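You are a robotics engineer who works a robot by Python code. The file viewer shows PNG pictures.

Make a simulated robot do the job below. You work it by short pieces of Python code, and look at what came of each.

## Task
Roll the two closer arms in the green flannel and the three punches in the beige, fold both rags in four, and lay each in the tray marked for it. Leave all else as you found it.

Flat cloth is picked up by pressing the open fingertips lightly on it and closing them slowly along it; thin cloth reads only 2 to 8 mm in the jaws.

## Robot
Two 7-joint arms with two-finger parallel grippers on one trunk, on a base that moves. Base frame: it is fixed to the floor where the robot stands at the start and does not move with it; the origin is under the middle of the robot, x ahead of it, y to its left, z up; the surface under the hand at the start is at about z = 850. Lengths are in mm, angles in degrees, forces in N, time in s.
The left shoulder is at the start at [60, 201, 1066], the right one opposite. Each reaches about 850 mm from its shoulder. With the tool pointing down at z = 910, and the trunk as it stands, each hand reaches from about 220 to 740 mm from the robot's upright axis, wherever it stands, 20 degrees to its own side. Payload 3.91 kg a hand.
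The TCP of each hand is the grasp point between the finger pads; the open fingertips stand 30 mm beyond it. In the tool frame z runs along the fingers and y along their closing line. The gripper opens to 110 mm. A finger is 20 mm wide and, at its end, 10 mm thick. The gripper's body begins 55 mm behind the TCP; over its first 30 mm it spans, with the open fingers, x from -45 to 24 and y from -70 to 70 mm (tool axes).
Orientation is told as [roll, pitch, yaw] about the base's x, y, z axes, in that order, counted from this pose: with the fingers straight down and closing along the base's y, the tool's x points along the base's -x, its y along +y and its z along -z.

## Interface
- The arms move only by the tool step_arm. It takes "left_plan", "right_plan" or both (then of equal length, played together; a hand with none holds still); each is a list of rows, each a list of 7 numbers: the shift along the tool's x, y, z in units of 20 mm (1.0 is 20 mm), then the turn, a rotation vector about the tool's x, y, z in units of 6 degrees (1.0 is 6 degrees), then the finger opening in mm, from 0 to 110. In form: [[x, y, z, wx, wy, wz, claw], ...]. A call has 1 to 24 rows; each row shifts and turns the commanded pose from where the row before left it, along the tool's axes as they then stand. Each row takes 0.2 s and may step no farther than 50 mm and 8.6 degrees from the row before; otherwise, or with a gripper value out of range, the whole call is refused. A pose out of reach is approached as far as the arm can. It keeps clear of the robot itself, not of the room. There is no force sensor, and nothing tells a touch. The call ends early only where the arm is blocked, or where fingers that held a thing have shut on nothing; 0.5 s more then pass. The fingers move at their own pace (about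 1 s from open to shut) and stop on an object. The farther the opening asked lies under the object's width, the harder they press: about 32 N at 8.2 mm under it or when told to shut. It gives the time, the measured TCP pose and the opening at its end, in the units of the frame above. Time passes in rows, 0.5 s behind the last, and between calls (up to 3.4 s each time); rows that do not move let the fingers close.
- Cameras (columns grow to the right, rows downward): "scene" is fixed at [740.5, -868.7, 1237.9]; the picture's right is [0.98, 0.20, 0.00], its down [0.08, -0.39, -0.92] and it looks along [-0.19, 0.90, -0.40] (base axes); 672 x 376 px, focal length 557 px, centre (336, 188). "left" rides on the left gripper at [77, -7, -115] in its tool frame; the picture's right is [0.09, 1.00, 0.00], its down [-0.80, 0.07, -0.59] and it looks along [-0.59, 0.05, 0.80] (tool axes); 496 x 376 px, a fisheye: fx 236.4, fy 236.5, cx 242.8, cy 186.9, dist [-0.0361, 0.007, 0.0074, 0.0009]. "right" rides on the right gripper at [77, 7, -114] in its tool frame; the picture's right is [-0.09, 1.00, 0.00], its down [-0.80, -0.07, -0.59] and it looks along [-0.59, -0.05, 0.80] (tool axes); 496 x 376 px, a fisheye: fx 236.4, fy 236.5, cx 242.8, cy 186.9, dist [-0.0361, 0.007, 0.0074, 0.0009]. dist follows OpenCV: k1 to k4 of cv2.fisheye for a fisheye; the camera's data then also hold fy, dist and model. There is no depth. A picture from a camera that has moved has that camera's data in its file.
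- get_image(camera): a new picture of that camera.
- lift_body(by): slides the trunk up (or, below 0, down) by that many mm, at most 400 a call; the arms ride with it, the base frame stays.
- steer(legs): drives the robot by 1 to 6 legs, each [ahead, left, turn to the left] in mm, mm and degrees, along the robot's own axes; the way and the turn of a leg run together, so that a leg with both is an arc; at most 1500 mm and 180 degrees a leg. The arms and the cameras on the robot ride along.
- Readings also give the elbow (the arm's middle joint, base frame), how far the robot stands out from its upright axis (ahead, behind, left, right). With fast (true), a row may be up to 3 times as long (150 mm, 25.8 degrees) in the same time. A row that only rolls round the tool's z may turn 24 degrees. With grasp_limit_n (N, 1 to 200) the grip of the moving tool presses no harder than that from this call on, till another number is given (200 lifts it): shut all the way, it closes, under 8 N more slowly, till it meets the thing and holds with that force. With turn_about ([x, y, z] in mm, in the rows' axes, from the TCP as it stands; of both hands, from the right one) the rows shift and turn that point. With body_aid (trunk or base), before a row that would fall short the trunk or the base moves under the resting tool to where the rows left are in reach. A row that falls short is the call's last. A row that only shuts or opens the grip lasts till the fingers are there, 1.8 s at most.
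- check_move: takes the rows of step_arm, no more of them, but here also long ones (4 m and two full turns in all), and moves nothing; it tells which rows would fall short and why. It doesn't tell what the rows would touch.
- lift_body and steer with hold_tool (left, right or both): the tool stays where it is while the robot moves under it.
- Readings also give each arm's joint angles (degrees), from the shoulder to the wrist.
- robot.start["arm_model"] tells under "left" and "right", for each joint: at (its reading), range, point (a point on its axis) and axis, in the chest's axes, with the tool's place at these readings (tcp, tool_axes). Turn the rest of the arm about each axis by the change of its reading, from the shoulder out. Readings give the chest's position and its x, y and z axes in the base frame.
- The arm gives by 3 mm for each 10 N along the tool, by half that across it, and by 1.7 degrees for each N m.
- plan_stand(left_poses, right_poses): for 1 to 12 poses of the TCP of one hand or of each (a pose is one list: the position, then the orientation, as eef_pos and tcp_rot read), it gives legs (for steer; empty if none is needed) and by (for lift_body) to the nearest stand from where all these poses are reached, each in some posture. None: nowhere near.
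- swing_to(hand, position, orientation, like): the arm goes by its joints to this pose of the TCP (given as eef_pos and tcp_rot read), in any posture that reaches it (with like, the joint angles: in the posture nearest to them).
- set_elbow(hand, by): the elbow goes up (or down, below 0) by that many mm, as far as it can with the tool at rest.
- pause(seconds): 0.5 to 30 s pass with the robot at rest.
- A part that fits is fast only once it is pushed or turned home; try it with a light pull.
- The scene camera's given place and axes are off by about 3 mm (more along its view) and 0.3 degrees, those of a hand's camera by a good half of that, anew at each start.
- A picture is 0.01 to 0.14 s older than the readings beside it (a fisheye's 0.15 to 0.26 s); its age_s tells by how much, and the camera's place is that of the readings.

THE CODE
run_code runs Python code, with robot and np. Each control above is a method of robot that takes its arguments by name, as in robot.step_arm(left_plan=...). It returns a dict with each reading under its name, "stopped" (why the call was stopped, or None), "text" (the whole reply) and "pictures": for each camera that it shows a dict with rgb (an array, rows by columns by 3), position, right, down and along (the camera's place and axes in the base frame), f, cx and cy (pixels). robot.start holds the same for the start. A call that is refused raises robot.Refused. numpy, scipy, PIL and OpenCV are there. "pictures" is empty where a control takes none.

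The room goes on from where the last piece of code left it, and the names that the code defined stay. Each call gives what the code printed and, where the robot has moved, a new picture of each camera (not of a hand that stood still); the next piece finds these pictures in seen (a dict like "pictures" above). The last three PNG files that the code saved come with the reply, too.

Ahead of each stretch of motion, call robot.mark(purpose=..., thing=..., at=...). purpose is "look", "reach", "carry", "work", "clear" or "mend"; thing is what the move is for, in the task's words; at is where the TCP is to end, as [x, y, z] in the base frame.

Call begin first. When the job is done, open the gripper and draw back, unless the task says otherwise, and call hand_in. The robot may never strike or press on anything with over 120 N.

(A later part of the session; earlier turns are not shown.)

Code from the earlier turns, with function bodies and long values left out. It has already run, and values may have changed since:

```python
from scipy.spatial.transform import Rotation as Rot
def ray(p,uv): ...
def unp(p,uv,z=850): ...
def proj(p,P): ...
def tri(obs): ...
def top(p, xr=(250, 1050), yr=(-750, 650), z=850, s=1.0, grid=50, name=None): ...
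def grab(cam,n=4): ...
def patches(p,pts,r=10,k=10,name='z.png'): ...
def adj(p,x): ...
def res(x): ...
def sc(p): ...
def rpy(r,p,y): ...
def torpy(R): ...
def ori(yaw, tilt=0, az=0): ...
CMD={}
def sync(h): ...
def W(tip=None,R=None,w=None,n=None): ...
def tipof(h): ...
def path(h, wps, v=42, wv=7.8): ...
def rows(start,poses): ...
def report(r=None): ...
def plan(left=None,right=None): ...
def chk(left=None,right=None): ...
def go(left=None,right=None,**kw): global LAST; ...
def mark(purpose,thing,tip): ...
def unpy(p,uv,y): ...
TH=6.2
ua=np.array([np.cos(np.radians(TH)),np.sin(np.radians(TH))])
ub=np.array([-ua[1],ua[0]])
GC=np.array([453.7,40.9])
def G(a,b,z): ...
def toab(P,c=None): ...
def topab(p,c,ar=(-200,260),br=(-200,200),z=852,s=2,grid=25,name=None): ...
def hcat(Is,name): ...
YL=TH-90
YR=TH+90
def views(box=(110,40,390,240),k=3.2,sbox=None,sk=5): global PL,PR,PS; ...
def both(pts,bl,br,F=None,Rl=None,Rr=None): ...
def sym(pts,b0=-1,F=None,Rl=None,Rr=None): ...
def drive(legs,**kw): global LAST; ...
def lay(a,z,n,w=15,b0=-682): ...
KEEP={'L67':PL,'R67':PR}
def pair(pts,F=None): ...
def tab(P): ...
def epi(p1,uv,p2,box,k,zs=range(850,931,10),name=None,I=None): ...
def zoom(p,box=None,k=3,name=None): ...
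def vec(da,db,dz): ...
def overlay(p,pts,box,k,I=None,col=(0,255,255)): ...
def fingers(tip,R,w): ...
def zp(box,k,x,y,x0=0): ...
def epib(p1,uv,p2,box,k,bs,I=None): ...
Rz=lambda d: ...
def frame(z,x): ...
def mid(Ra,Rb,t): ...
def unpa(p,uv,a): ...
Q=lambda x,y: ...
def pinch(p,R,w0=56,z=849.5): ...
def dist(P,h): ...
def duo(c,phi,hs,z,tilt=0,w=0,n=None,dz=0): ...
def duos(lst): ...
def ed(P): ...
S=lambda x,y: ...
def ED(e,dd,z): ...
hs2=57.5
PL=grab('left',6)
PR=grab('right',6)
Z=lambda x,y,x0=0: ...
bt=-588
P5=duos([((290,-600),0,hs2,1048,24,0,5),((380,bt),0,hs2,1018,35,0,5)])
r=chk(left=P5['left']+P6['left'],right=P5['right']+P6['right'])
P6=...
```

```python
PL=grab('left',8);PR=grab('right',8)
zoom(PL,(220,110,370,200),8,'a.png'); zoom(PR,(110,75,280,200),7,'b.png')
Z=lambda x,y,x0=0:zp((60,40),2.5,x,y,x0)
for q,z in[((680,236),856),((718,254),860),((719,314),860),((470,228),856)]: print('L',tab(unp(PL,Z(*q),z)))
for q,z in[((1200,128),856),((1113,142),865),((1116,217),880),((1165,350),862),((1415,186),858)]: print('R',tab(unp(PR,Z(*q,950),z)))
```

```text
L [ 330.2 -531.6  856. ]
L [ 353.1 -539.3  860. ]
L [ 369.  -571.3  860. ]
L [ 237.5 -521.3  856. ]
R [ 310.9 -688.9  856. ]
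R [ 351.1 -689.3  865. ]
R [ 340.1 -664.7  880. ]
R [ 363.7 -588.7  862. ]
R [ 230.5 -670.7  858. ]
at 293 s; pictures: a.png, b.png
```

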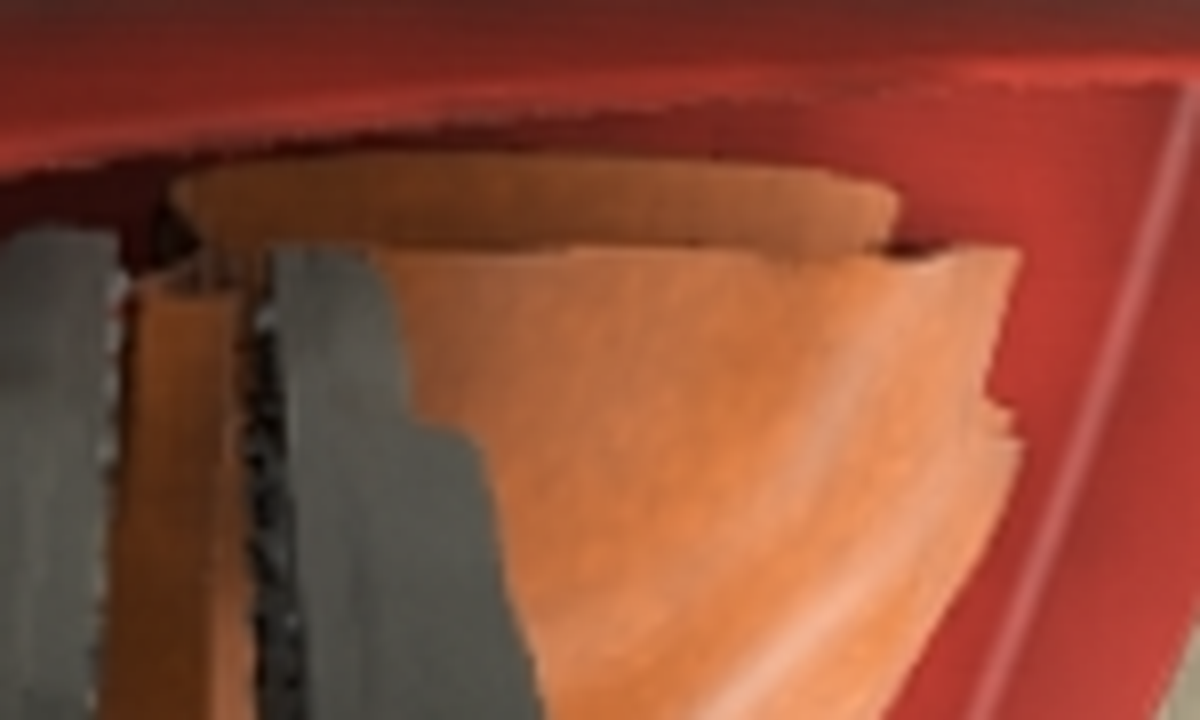

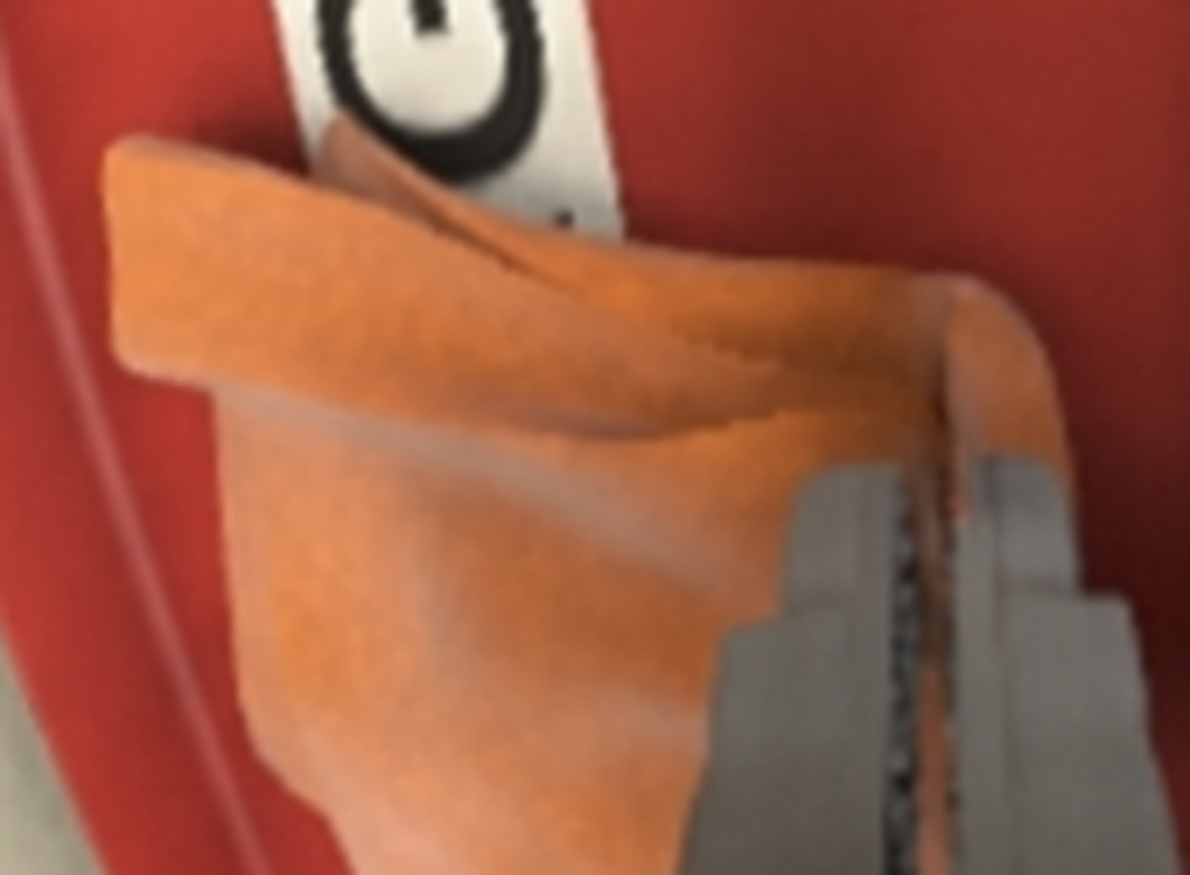

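```python
P7=duos([((221,bt),0,hs2+1,868,16,0,3),((221,bt),0,hs2+1,869,14,22,3),((214,bt),0,hs2+1,884,12,22,2),((200,bt),0,hs2+2,900,10,22,2),((205,bt),0,hs2+10,960,6,24,3),((250,bt),0,hs2+25,1000,6,24,3)])
r=chk(**P7)
if 'every row' in r['text']:
    mark('clear','orange rag',G(250,bt,1000))
    go(**P7)
    views(box=(110,20,390,240),k=3.2)
```

```text
16 rows: every row is in reach
t 296.7 stopped None base [122.7, -520.7, 6.1] chest [127.0, -520.9, 1065.2]
left tip [ 756.3 -434.7 1000. ] err [-0.5 -0.1 -0. ] rot [5.8, 0.1, -83.9] w 25.1 q [-29.4, 61.2, -18.9, 43.0, -4.5, 78.3, -70.4]
right tip [ 774.4 -599.4 1000.1] err [-0.3 -0.7  0.1] rot [-5.9, 0.0, 96.1] w 25.1 q [-14.4, 50.0, -7.1, 54.3, -15.9, 73.8, -76.9]
at 297 s; pictures: scene, right, left, a.png
```

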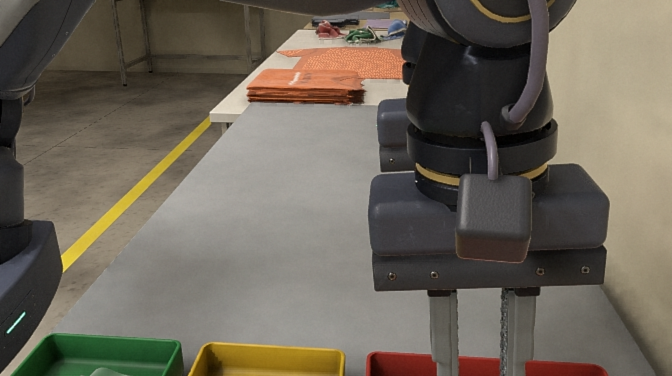

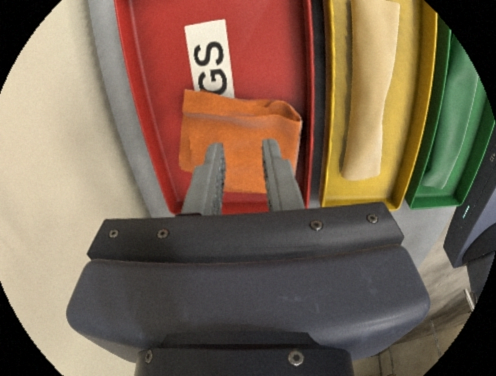

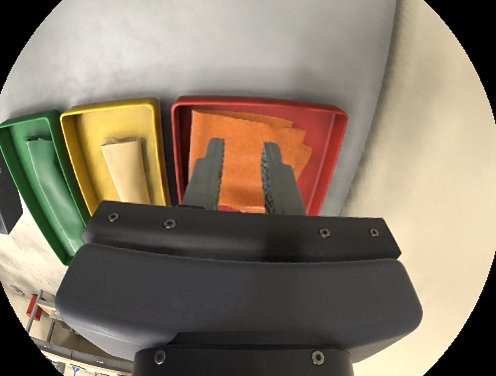

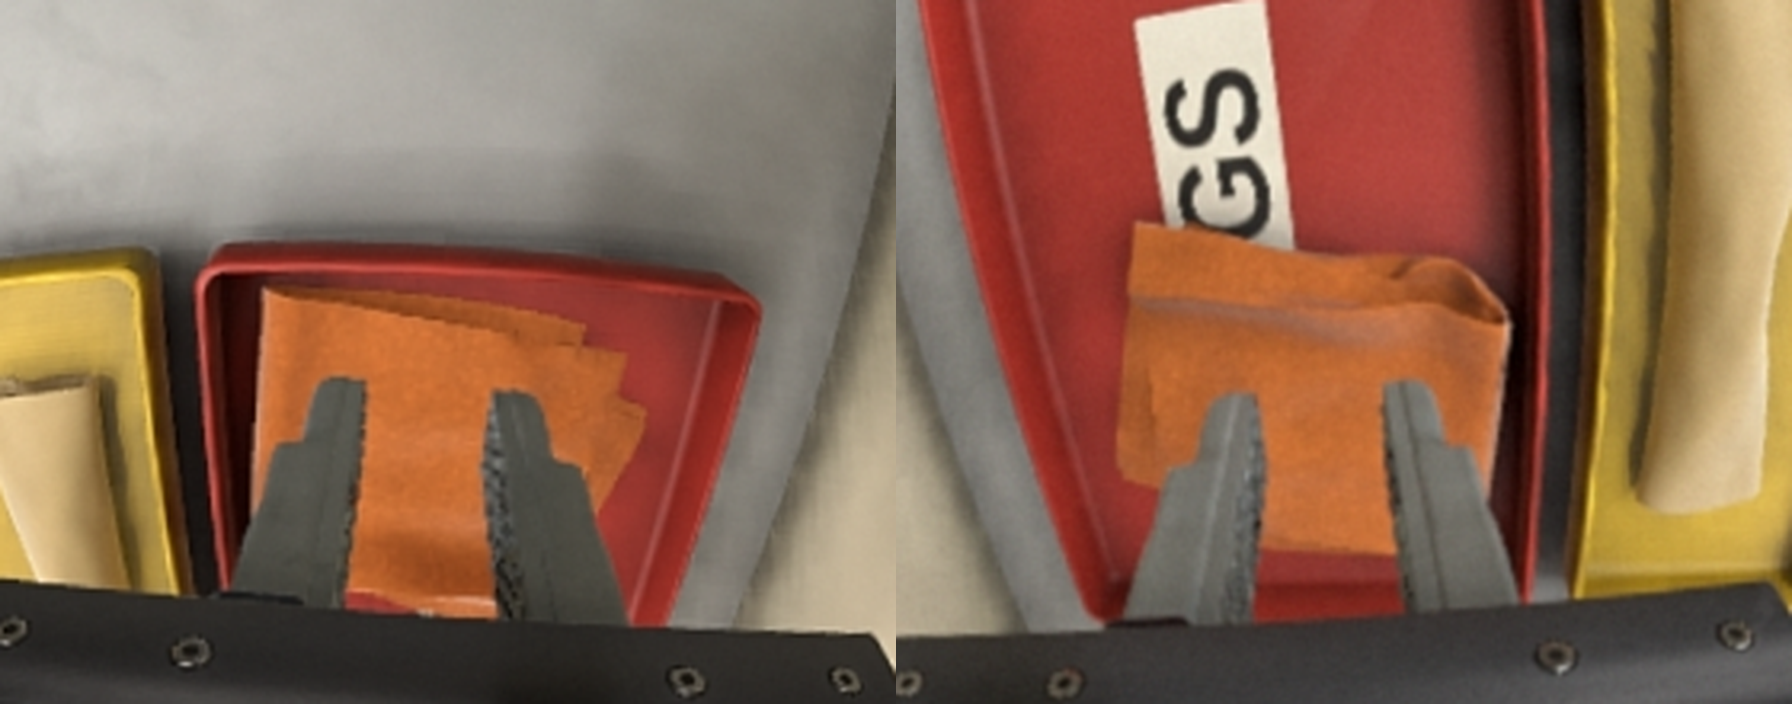

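```python
PL=grab('left',8);PR=grab('right',8)
KEEP['Lor']=PL;KEEP['Ror']=PR
hcat([topab(PL,GC,(170,410),(-720,-490),z=860,s=4),topab(PR,GC,(170,410),(-720,-490),z=860,s=4)],'a.png')
hcat([zoom(PL,(180,95,330,215),6),zoom(PR,(170,80,320,200),6)],'b.png')
```

```text
at 297 s; pictures: a.png, b.png
```

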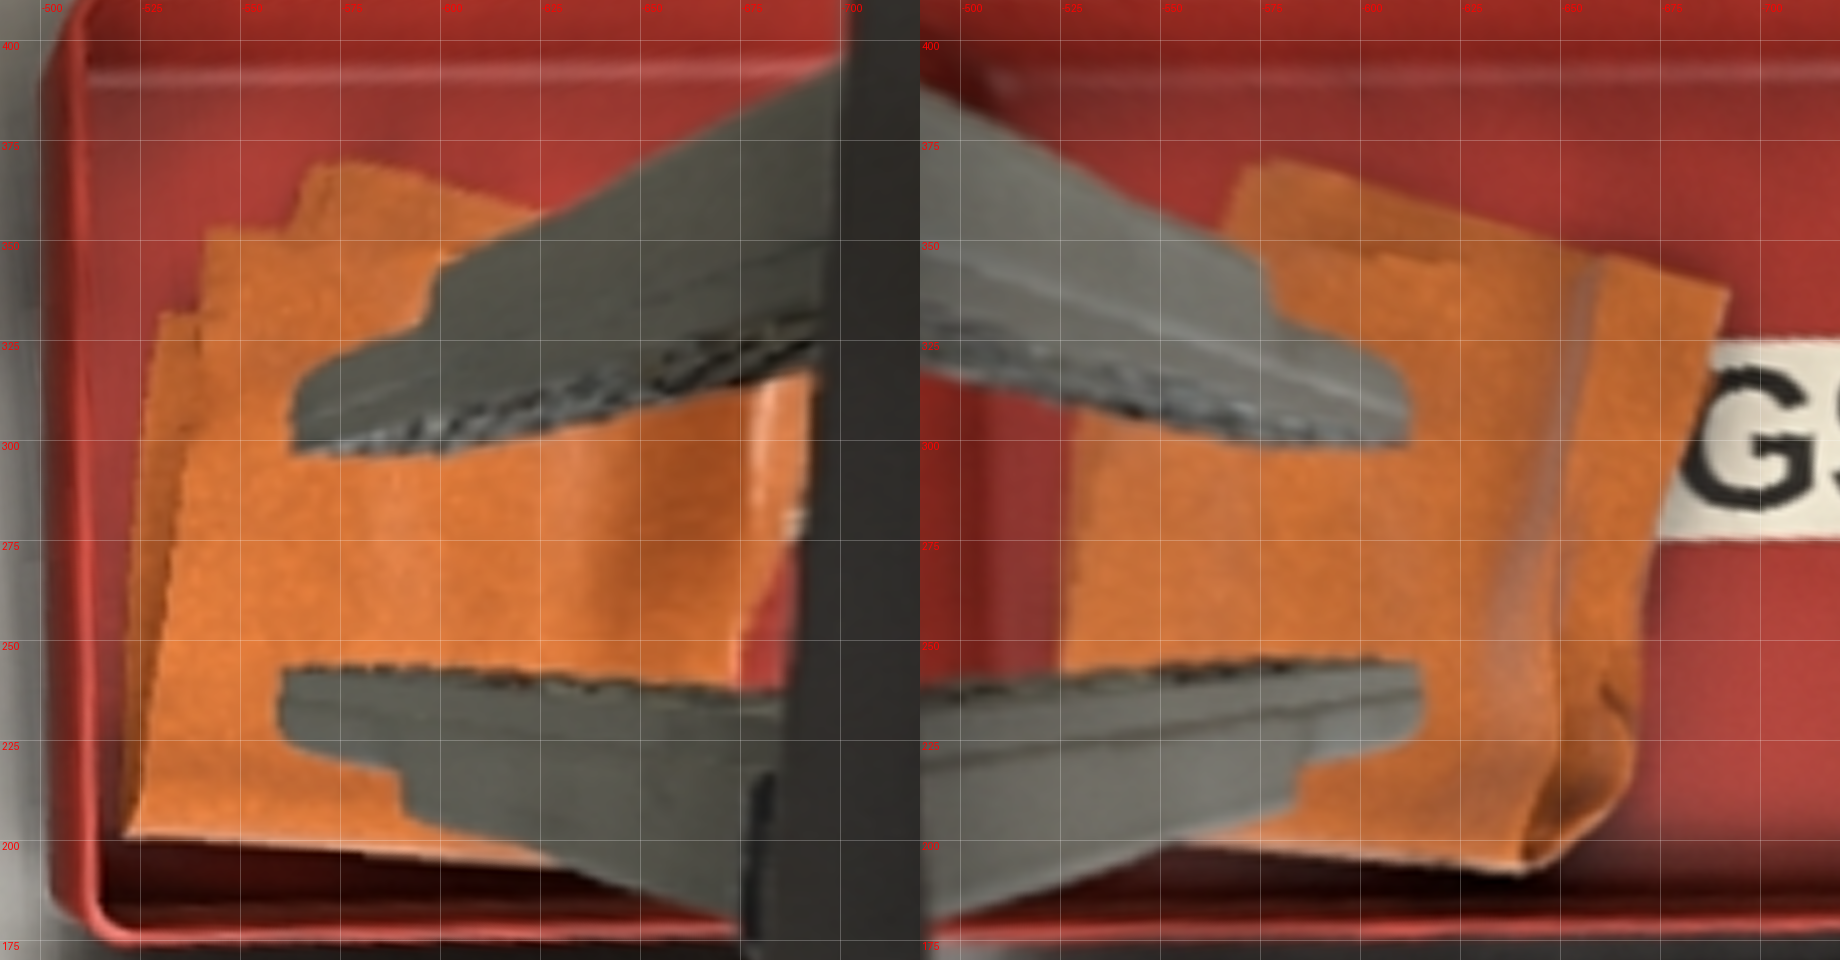

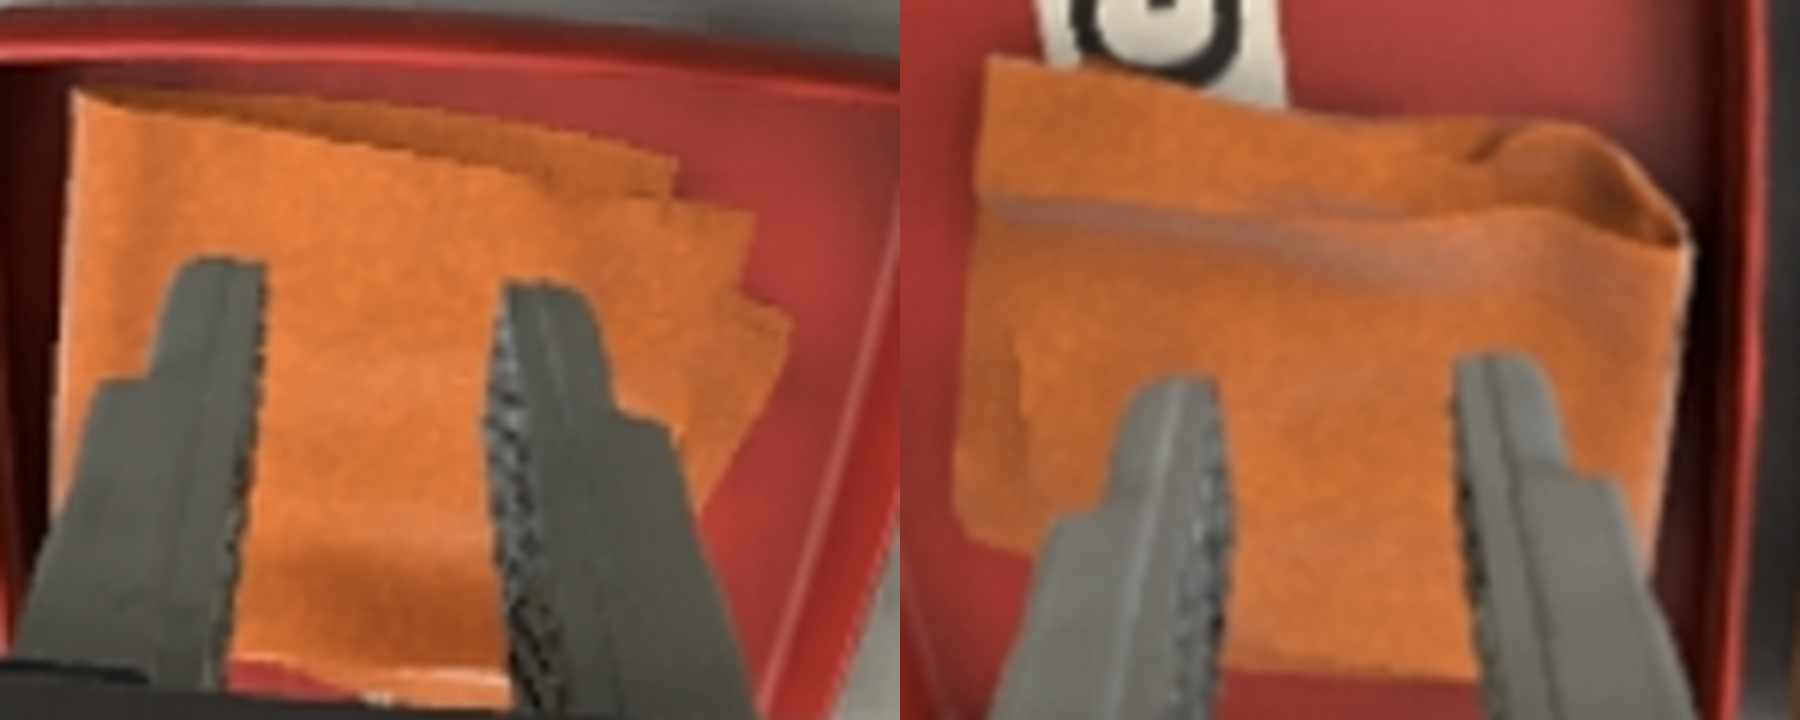

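```python
A_,B_=KEEP['Ltray'],KEEP['Rtray']
hcat([zoom(A_,(280,90,330,130),12),zoom(B_,(160,130,210,170),12)],'a.png')
Zl=lambda x,y:zp((180,95),6,x,y); Zr=lambda x,y:zp((170,80),6,x,y,900)
X,e=tri([(PL,Zl(793,320)),(PR,Zr(965,535))]); print('inner corner',tab(X),e)
for nm,q,z in[('L1 corner',(680,158),856),('L4 corner',(756,213),858),('inner',(793,320),857),('inner meets L4',(738,290),857),('L1 edge',(560,130),856),('L4 edge',(560,183),858),('L4 over L1 end',(668,196),858)]: print(nm,tab(unp(PL,Zl(*q),z)))
for nm,q,z in[('inner far edge',(955,470),857),('inner far edge',(965,340),857),('L4 far edge',(1028,470),859),('L4 far edge',(1015,335),859)]: print(nm,tab(unp(PR,Zr(*q),z)))
```

```text
inner corner [ 370.6 -569.9  856.7] [array([-0.,  0.]), array([ 0., -0.])]
L1 corner [ 333.9 -531.3  856. ]
L4 corner [ 354.1 -542.3  858. ]
inner [ 370.5 -569.8  857. ]
inner meets L4 [ 354.3 -562.8  857. ]
L1 edge [ 305.3 -527.   856. ]
L4 edge [ 306.5 -538.9  858. ]
L4 over L1 end [ 332. -540.  858.]
inner far edge [ 368.6 -589.2  857. ]
inner far edge [ 357.8 -624.2  857. ]
L4 far edge [ 348.3 -589.3  859. ]
L4 far edge [ 344.2 -625.3  859. ]
at 297 s; pictures: a.png
```

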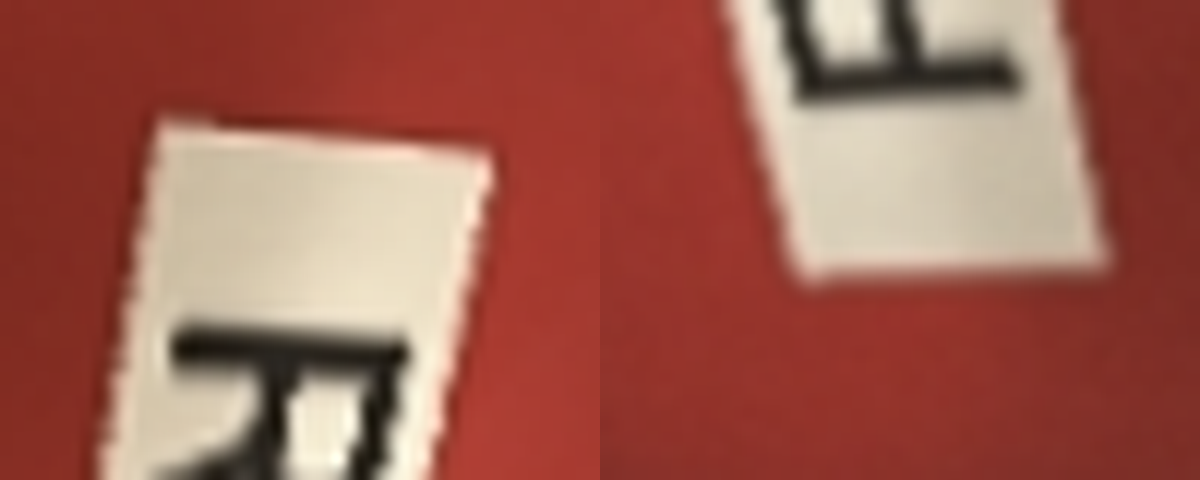

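```python
za=lambda x,y:zp((280,90),12,x,y); zb=lambda x,y:zp((160,130),12,x,y,600)
for p,q in[((160,117),(1112,270)),((494,152),(800,285))]:
    X,e=tri([(A_,za(*p)),(B_,zb(*q))]); print(tab(X),e)
Ain=np.array([320,-538.5]); Bin=np.array([358.5,-585.5]); u=(Ain-Bin)/np.linalg.norm(Ain-Bin); w0=np.linalg.norm(Ain-Bin); v=np.array([u[1],-u[0]])
ang=np.degrees(np.arctan2(v[1],v[0])); print(u,v,w0,ang)
lean=15
Rs=ori(YR-(90-ang),lean,TH+ang)
Rs=Rot.from_rotvec(vec(*v,0)*np.radians(-0.8)).as_matrix()@Rs
print('tool x',Rs[:2,0]@ua,Rs[:2,0]@ub,Rs[2,0],'tool y',Rs[:2,1]@ua,Rs[:2,1]@ub,Rs[2,1])
def tipfor(w,z):  # A's low inner corner stays at Ain
    return G(*(Ain-u*w/2),z)-10*Rs[:,0]
r=chk(right=[W(tipfor(w0,900),Rs,w0,8),W(tipfor(w0,854),Rs,w0,4),W(tipfor(33,854),Rs,33,6)],left=[W(G(230,-380,1000),ori(YL,5,TH),25,6)])
```

```text
[ 273.7 -574.3  856.3] [array([-0.1, -0. ]), array([-0.1,  0. ])]
[ 323.6 -573.2  857.3] [array([0.1, 0. ]), array([ 0.1, -0. ])]
[-0.63368584  0.7735905 ] [0.7735905  0.63368584] 60.75565817271672 39.32258333795467
tool x -0.7449411065036895 -0.6148890212089395 -0.2587938164596884 tool y -0.6336240661720879 0.7735150937685228 -0.01396218033914528
18 rows: every row is in reach
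at 297 s; pictures: scene
```

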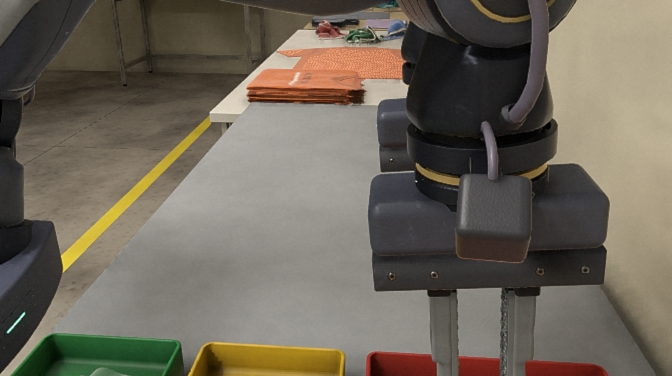

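```python
mark('mend','orange rag: square up its inner layers',tipfor(w0,863))
go(right=[W(tipfor(w0,925)+vec(-10,-25,0),mid(CMD['right'][1],Rs,.9),w0,7),W(tipfor(w0,863),Rs,w0,4)],left=[W(G(250,-390,1000),ori(YL,5,TH),25,6)])
PL=grab('left',4);PR=grab('right',4)
hcat([zoom(PL,(190,100,350,230),5),zoom(PR,(150,80,350,210),5)],'a.png')
```

```text
t 299.6 stopped None base [122.7, -520.6, 6.1] chest [127.3, -520.3, 1065.2]
left tip [ 744.2 -319.6 1000.2] err [-0.2  0.2  0.2] rot [4.9, -0.2, -83.9] w 25.1 q [-20.4, 52.5, -18.7, 52.0, -5.8, 75.0, -80.5]
right tip [ 858.6 -474.9  865.7] err [ 0.2 -0.6  0.1] rot [-0.9, -14.9, 45.8] w 61.0 q [-14.0, 80.8, -9.7, 22.7, -4.1, 67.1, -27.1]
at 300 s; pictures: scene, right, left, a.png
```

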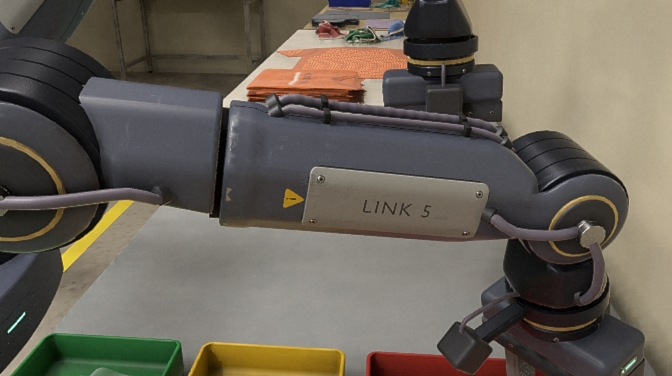

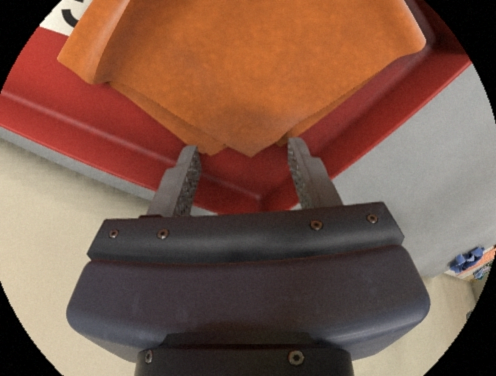

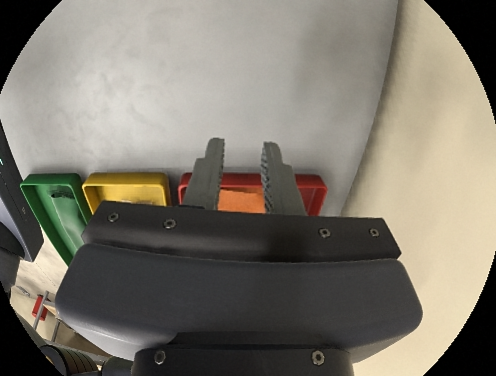

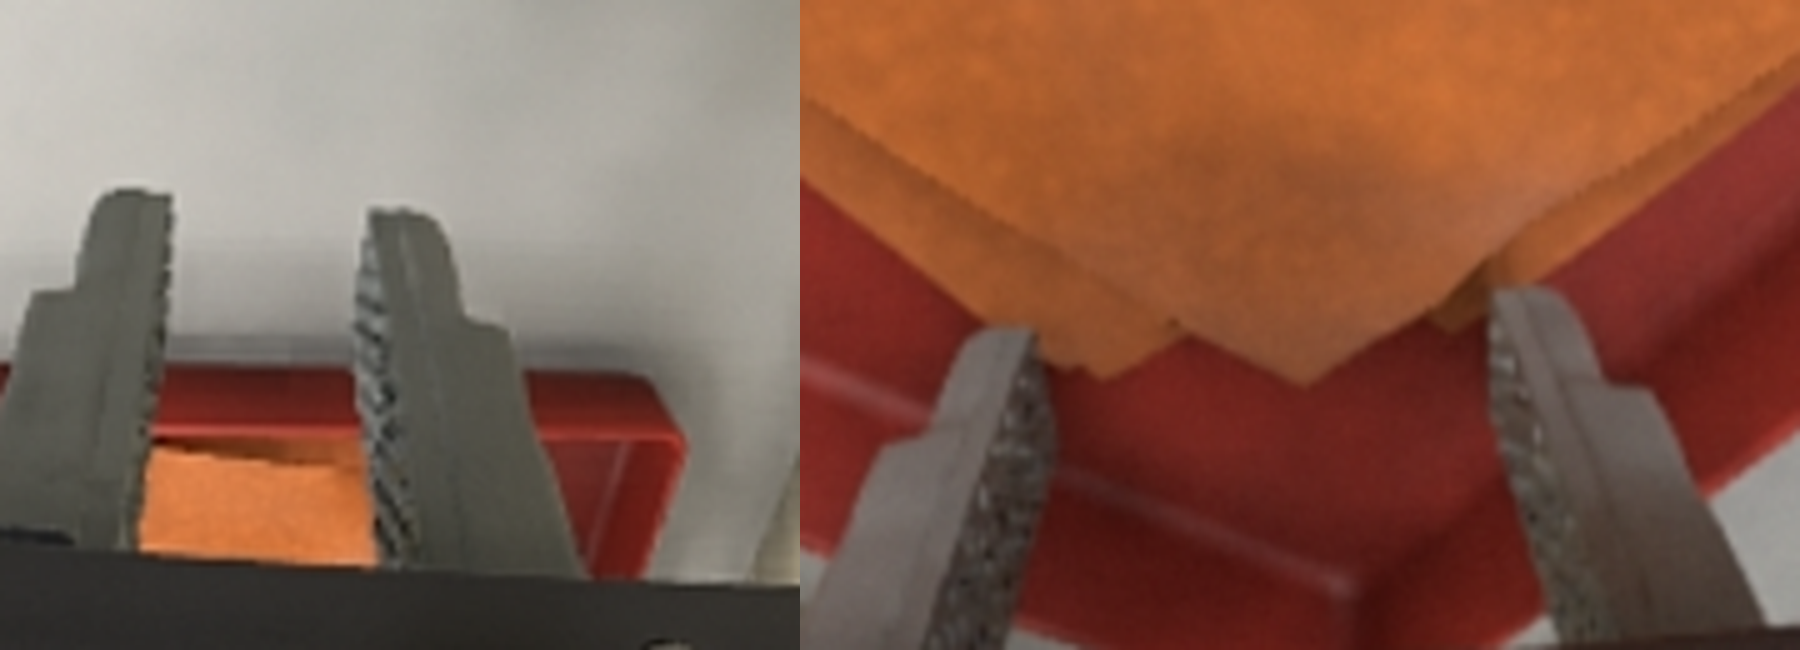

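```python
box=(150,80,350,210)
pts=[G(*Ain,856),G(*(Ain+6*u),856),G(*Bin,857),G(*(Bin-6*u),857)]
I=overlay(PR,pts,box,7)
pts2=[G(*Ain,863),G(*(Ain+6*u),863),G(*Bin,863),G(*(Bin-6*u),863)]
overlay(PR,pts2,box,7,I=I,col=(255,255,0)).save('a.png')
zr=lambda x,y:zp(box,5,x,y,800)
for nm,q in[('L1',(1452,333)),('L4',(1305,387)),('in',(1105,380))]: print(nm,tab(unp(PR,zr(*q),856.5)))
```

```text
L1 [ 333.9 -532.2  856.5]
L4 [ 355.4 -543.5  856.5]
in [ 371.1 -569.7  856.5]
at 300 s; pictures: a.png
```

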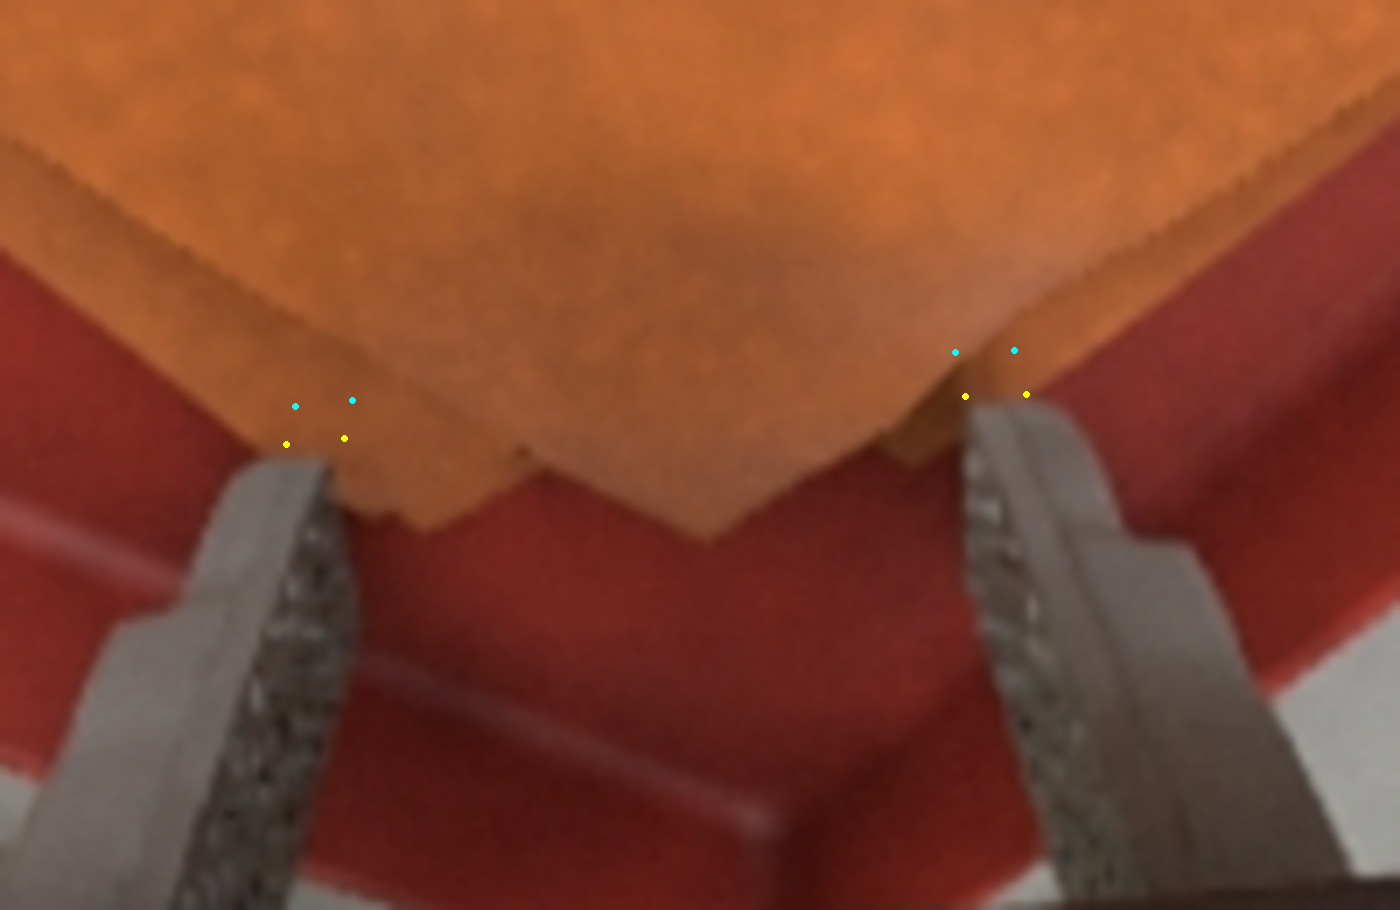

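```python
Ain=Ain-1.5*v
go(right=[W(tipfor(w0,854),Rs,w0,3),W(None,None,w0,1),W(tipfor(46,854),Rs,46,4)])
PR=grab('right',4); zoom(PR,(60,0,440,230),4,'a.png')
```

```text
t 301.7 stopped None base [122.8, -520.7, 6.1] chest [127.1, -520.4, 1065.2]
left tip [ 744.2 -319.7 1000.2] err [-0.2  0.1  0.2] rot [4.9, -0.2, -83.9] w 25.1 q [-20.4, 52.6, -18.7, 52.0, -5.8, 75.0, -80.5]
right tip [ 852.8 -471.4  858.8] err [ 0.7 -1.3  2.2] rot [-1.0, -15.2, 45.7] w 44.4 q [-14.6, 79.4, -9.8, 27.3, -4.2, 63.7, -26.4]
at 302 s; pictures: scene, right, a.png
```

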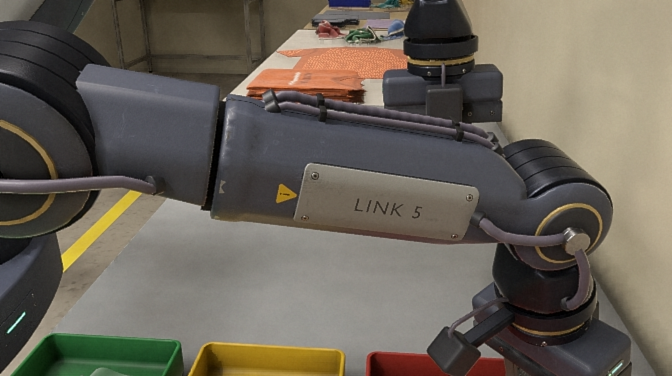

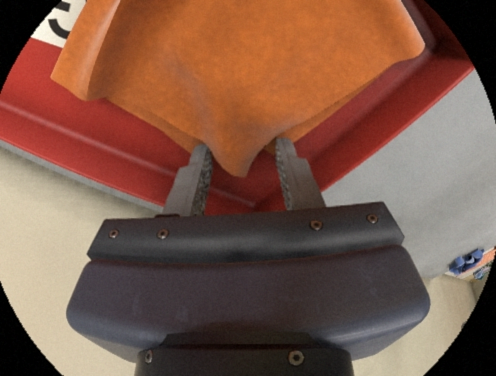

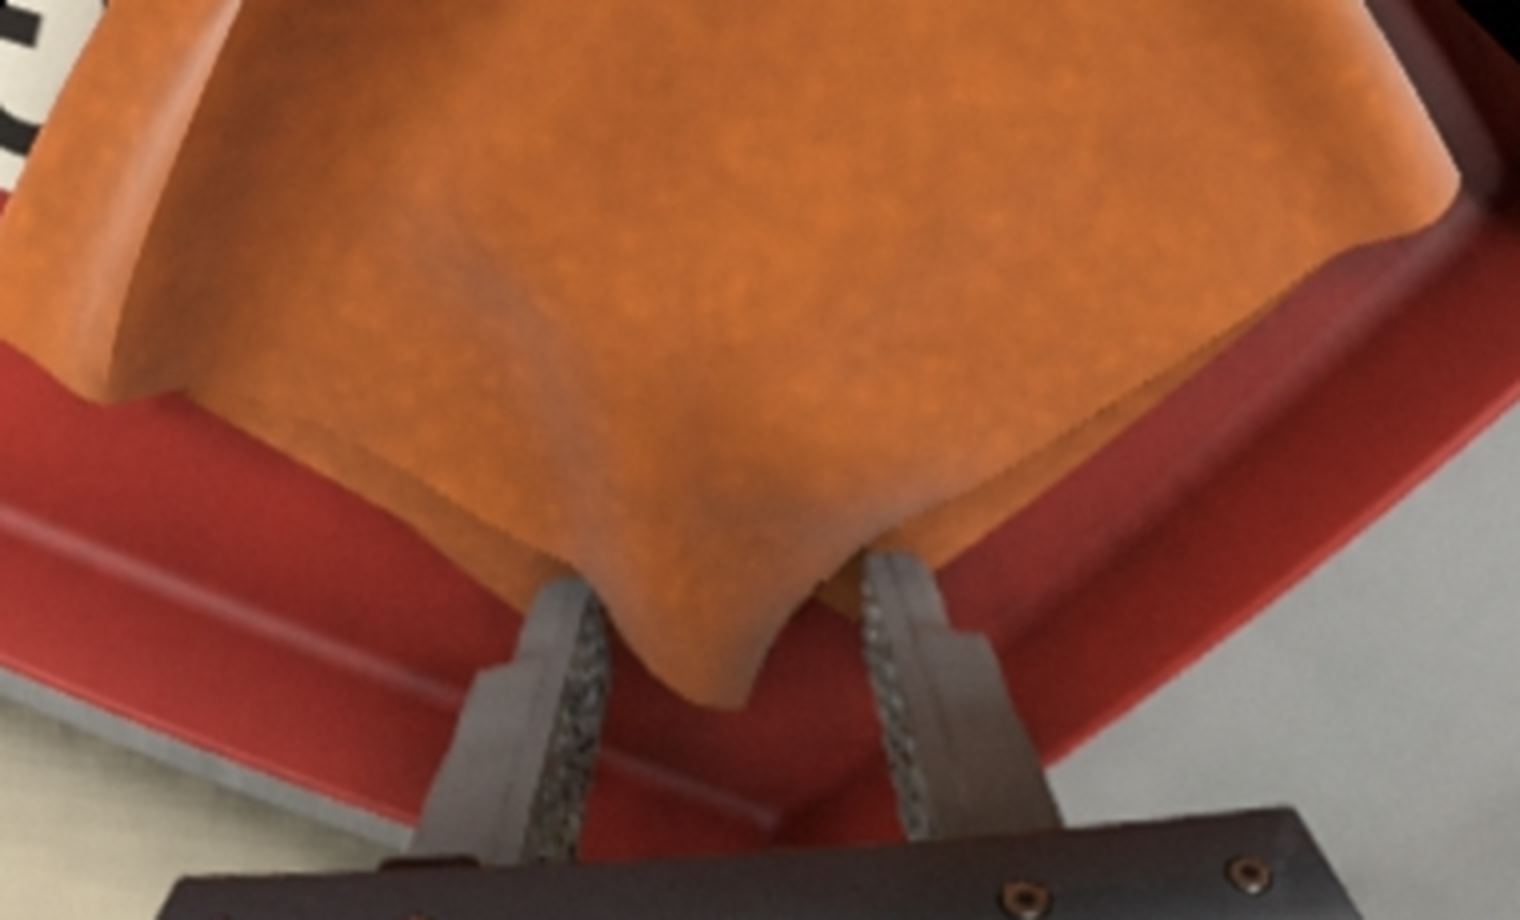

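```python
go(right=[W(tipfor(35,854),Rs,35,3),W(None,None,35,1),W(tipfor(35,866)+vec(*(3*v),0),Rs,40,2),W(tipfor(35,900)+vec(*(6*v),0),Rs,44,2),W(G(300,-600,975),ori(YR-25,10,TH+20),40,4)])
PR=grab('right',6); zoom(PR,(110,20,410,230),5,'a.png'); topab(PR,GC,(170,410),(-720,-490),z=858,s=4,name='b.png')
```

```text
t 304.8 stopped None base [122.8, -520.6, 6.1] chest [127.2, -520.4, 1065.2]
left tip [ 744.2 -319.7 1000.1] err [-0.2  0.1  0.1] rot [4.8, -0.2, -83.9] w 25.1 q [-20.4, 52.6, -18.7, 52.0, -5.8, 75.0, -80.5]
right tip [ 816.7 -524.4  975.5] err [ 0.  -1.3  0.5] rot [-6.9, -6.9, 71.6] w 39.5 q [-17.4, 62.8, -9.4, 38.1, -10.3, 74.3, -50.7]
at 305 s; pictures: scene, right, a.png, b.png
```

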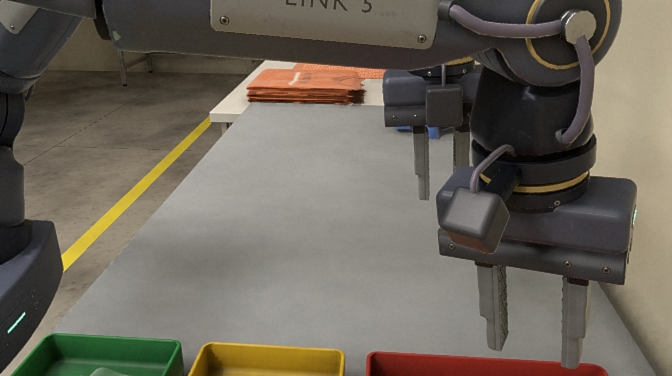

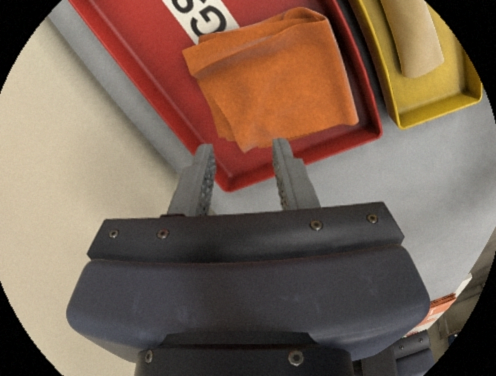

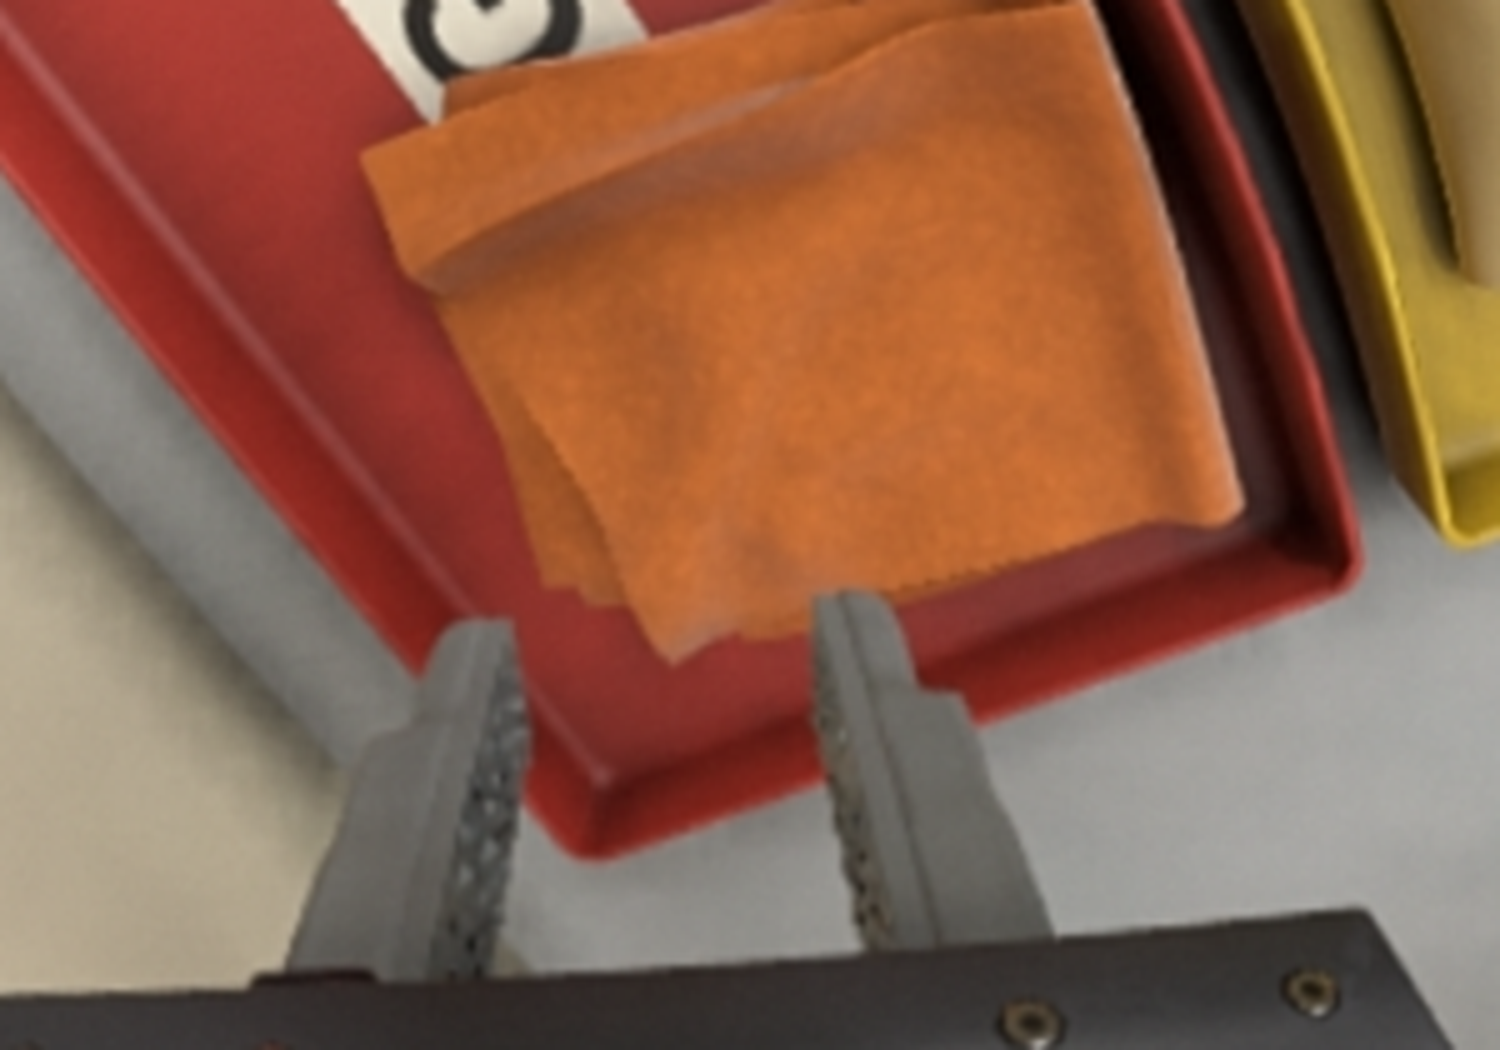

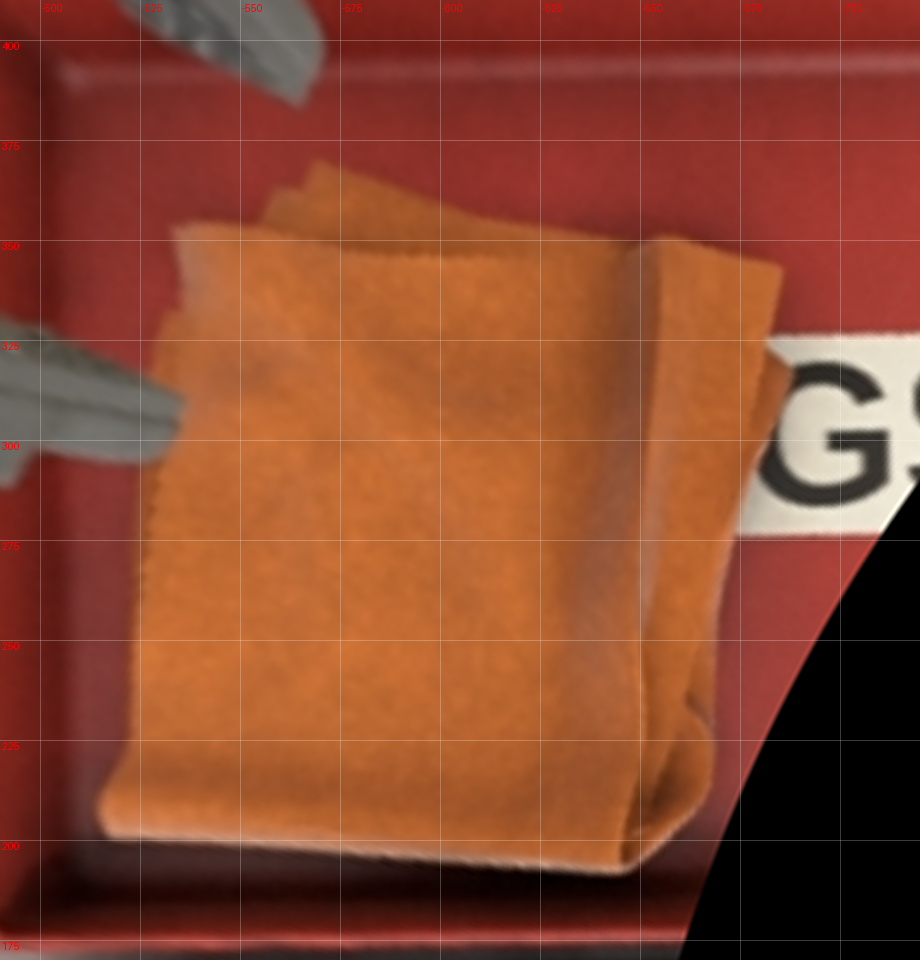

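```python
def around(p,P,r=70,size=620):
    u,v=proj(p,P); dd=np.linalg.norm(P-p['position']); rr=int(r*1.6/dd*p['f'])
    box=(int(u-rr),int(v-rr),int(u+rr),int(v+rr)); return zoom(p,box,size/(2*rr)),box,size/(2*rr)
Pb=G(279,370,870); BX={}
Is=[]
for k in['Lrag','Lblue3','Lblue4','Rblue4','Lblue2','Rrag']:
    I,box,kk=around(KEEP[k],Pb,80); BX[k]=(box,kk); Is.append(I); print(k,tab(KEEP[k]['position']),box,kk)
hcat(Is[:3],'a.png'); hcat(Is[3:],'b.png')
```

```text
Lrag [  52.9  414.2 1143.9] (317, 21, 485, 189) 3.6904761904761907
Lblue3 [ 163.7  288.9 1095.1] (263, -102, 489, 123) 2.743362831858407
Lblue4 [ -33.7  240.4 1146.8] (289, 115, 427, 253) 4.492753623188406
Rblue4 [ 330.2   31.1 1148.9] (61, 119, 197, 255) 4.5588235294117645
Lblue2 [ 261.4  297.7 1000.2] (26, -280, 428, 121) 1.5422885572139304
Rrag [  89.4 -259.9 1110. ] (151, 276, 237, 362) 7.209302325581396
at 305 s; pictures: a.png, b.png
```

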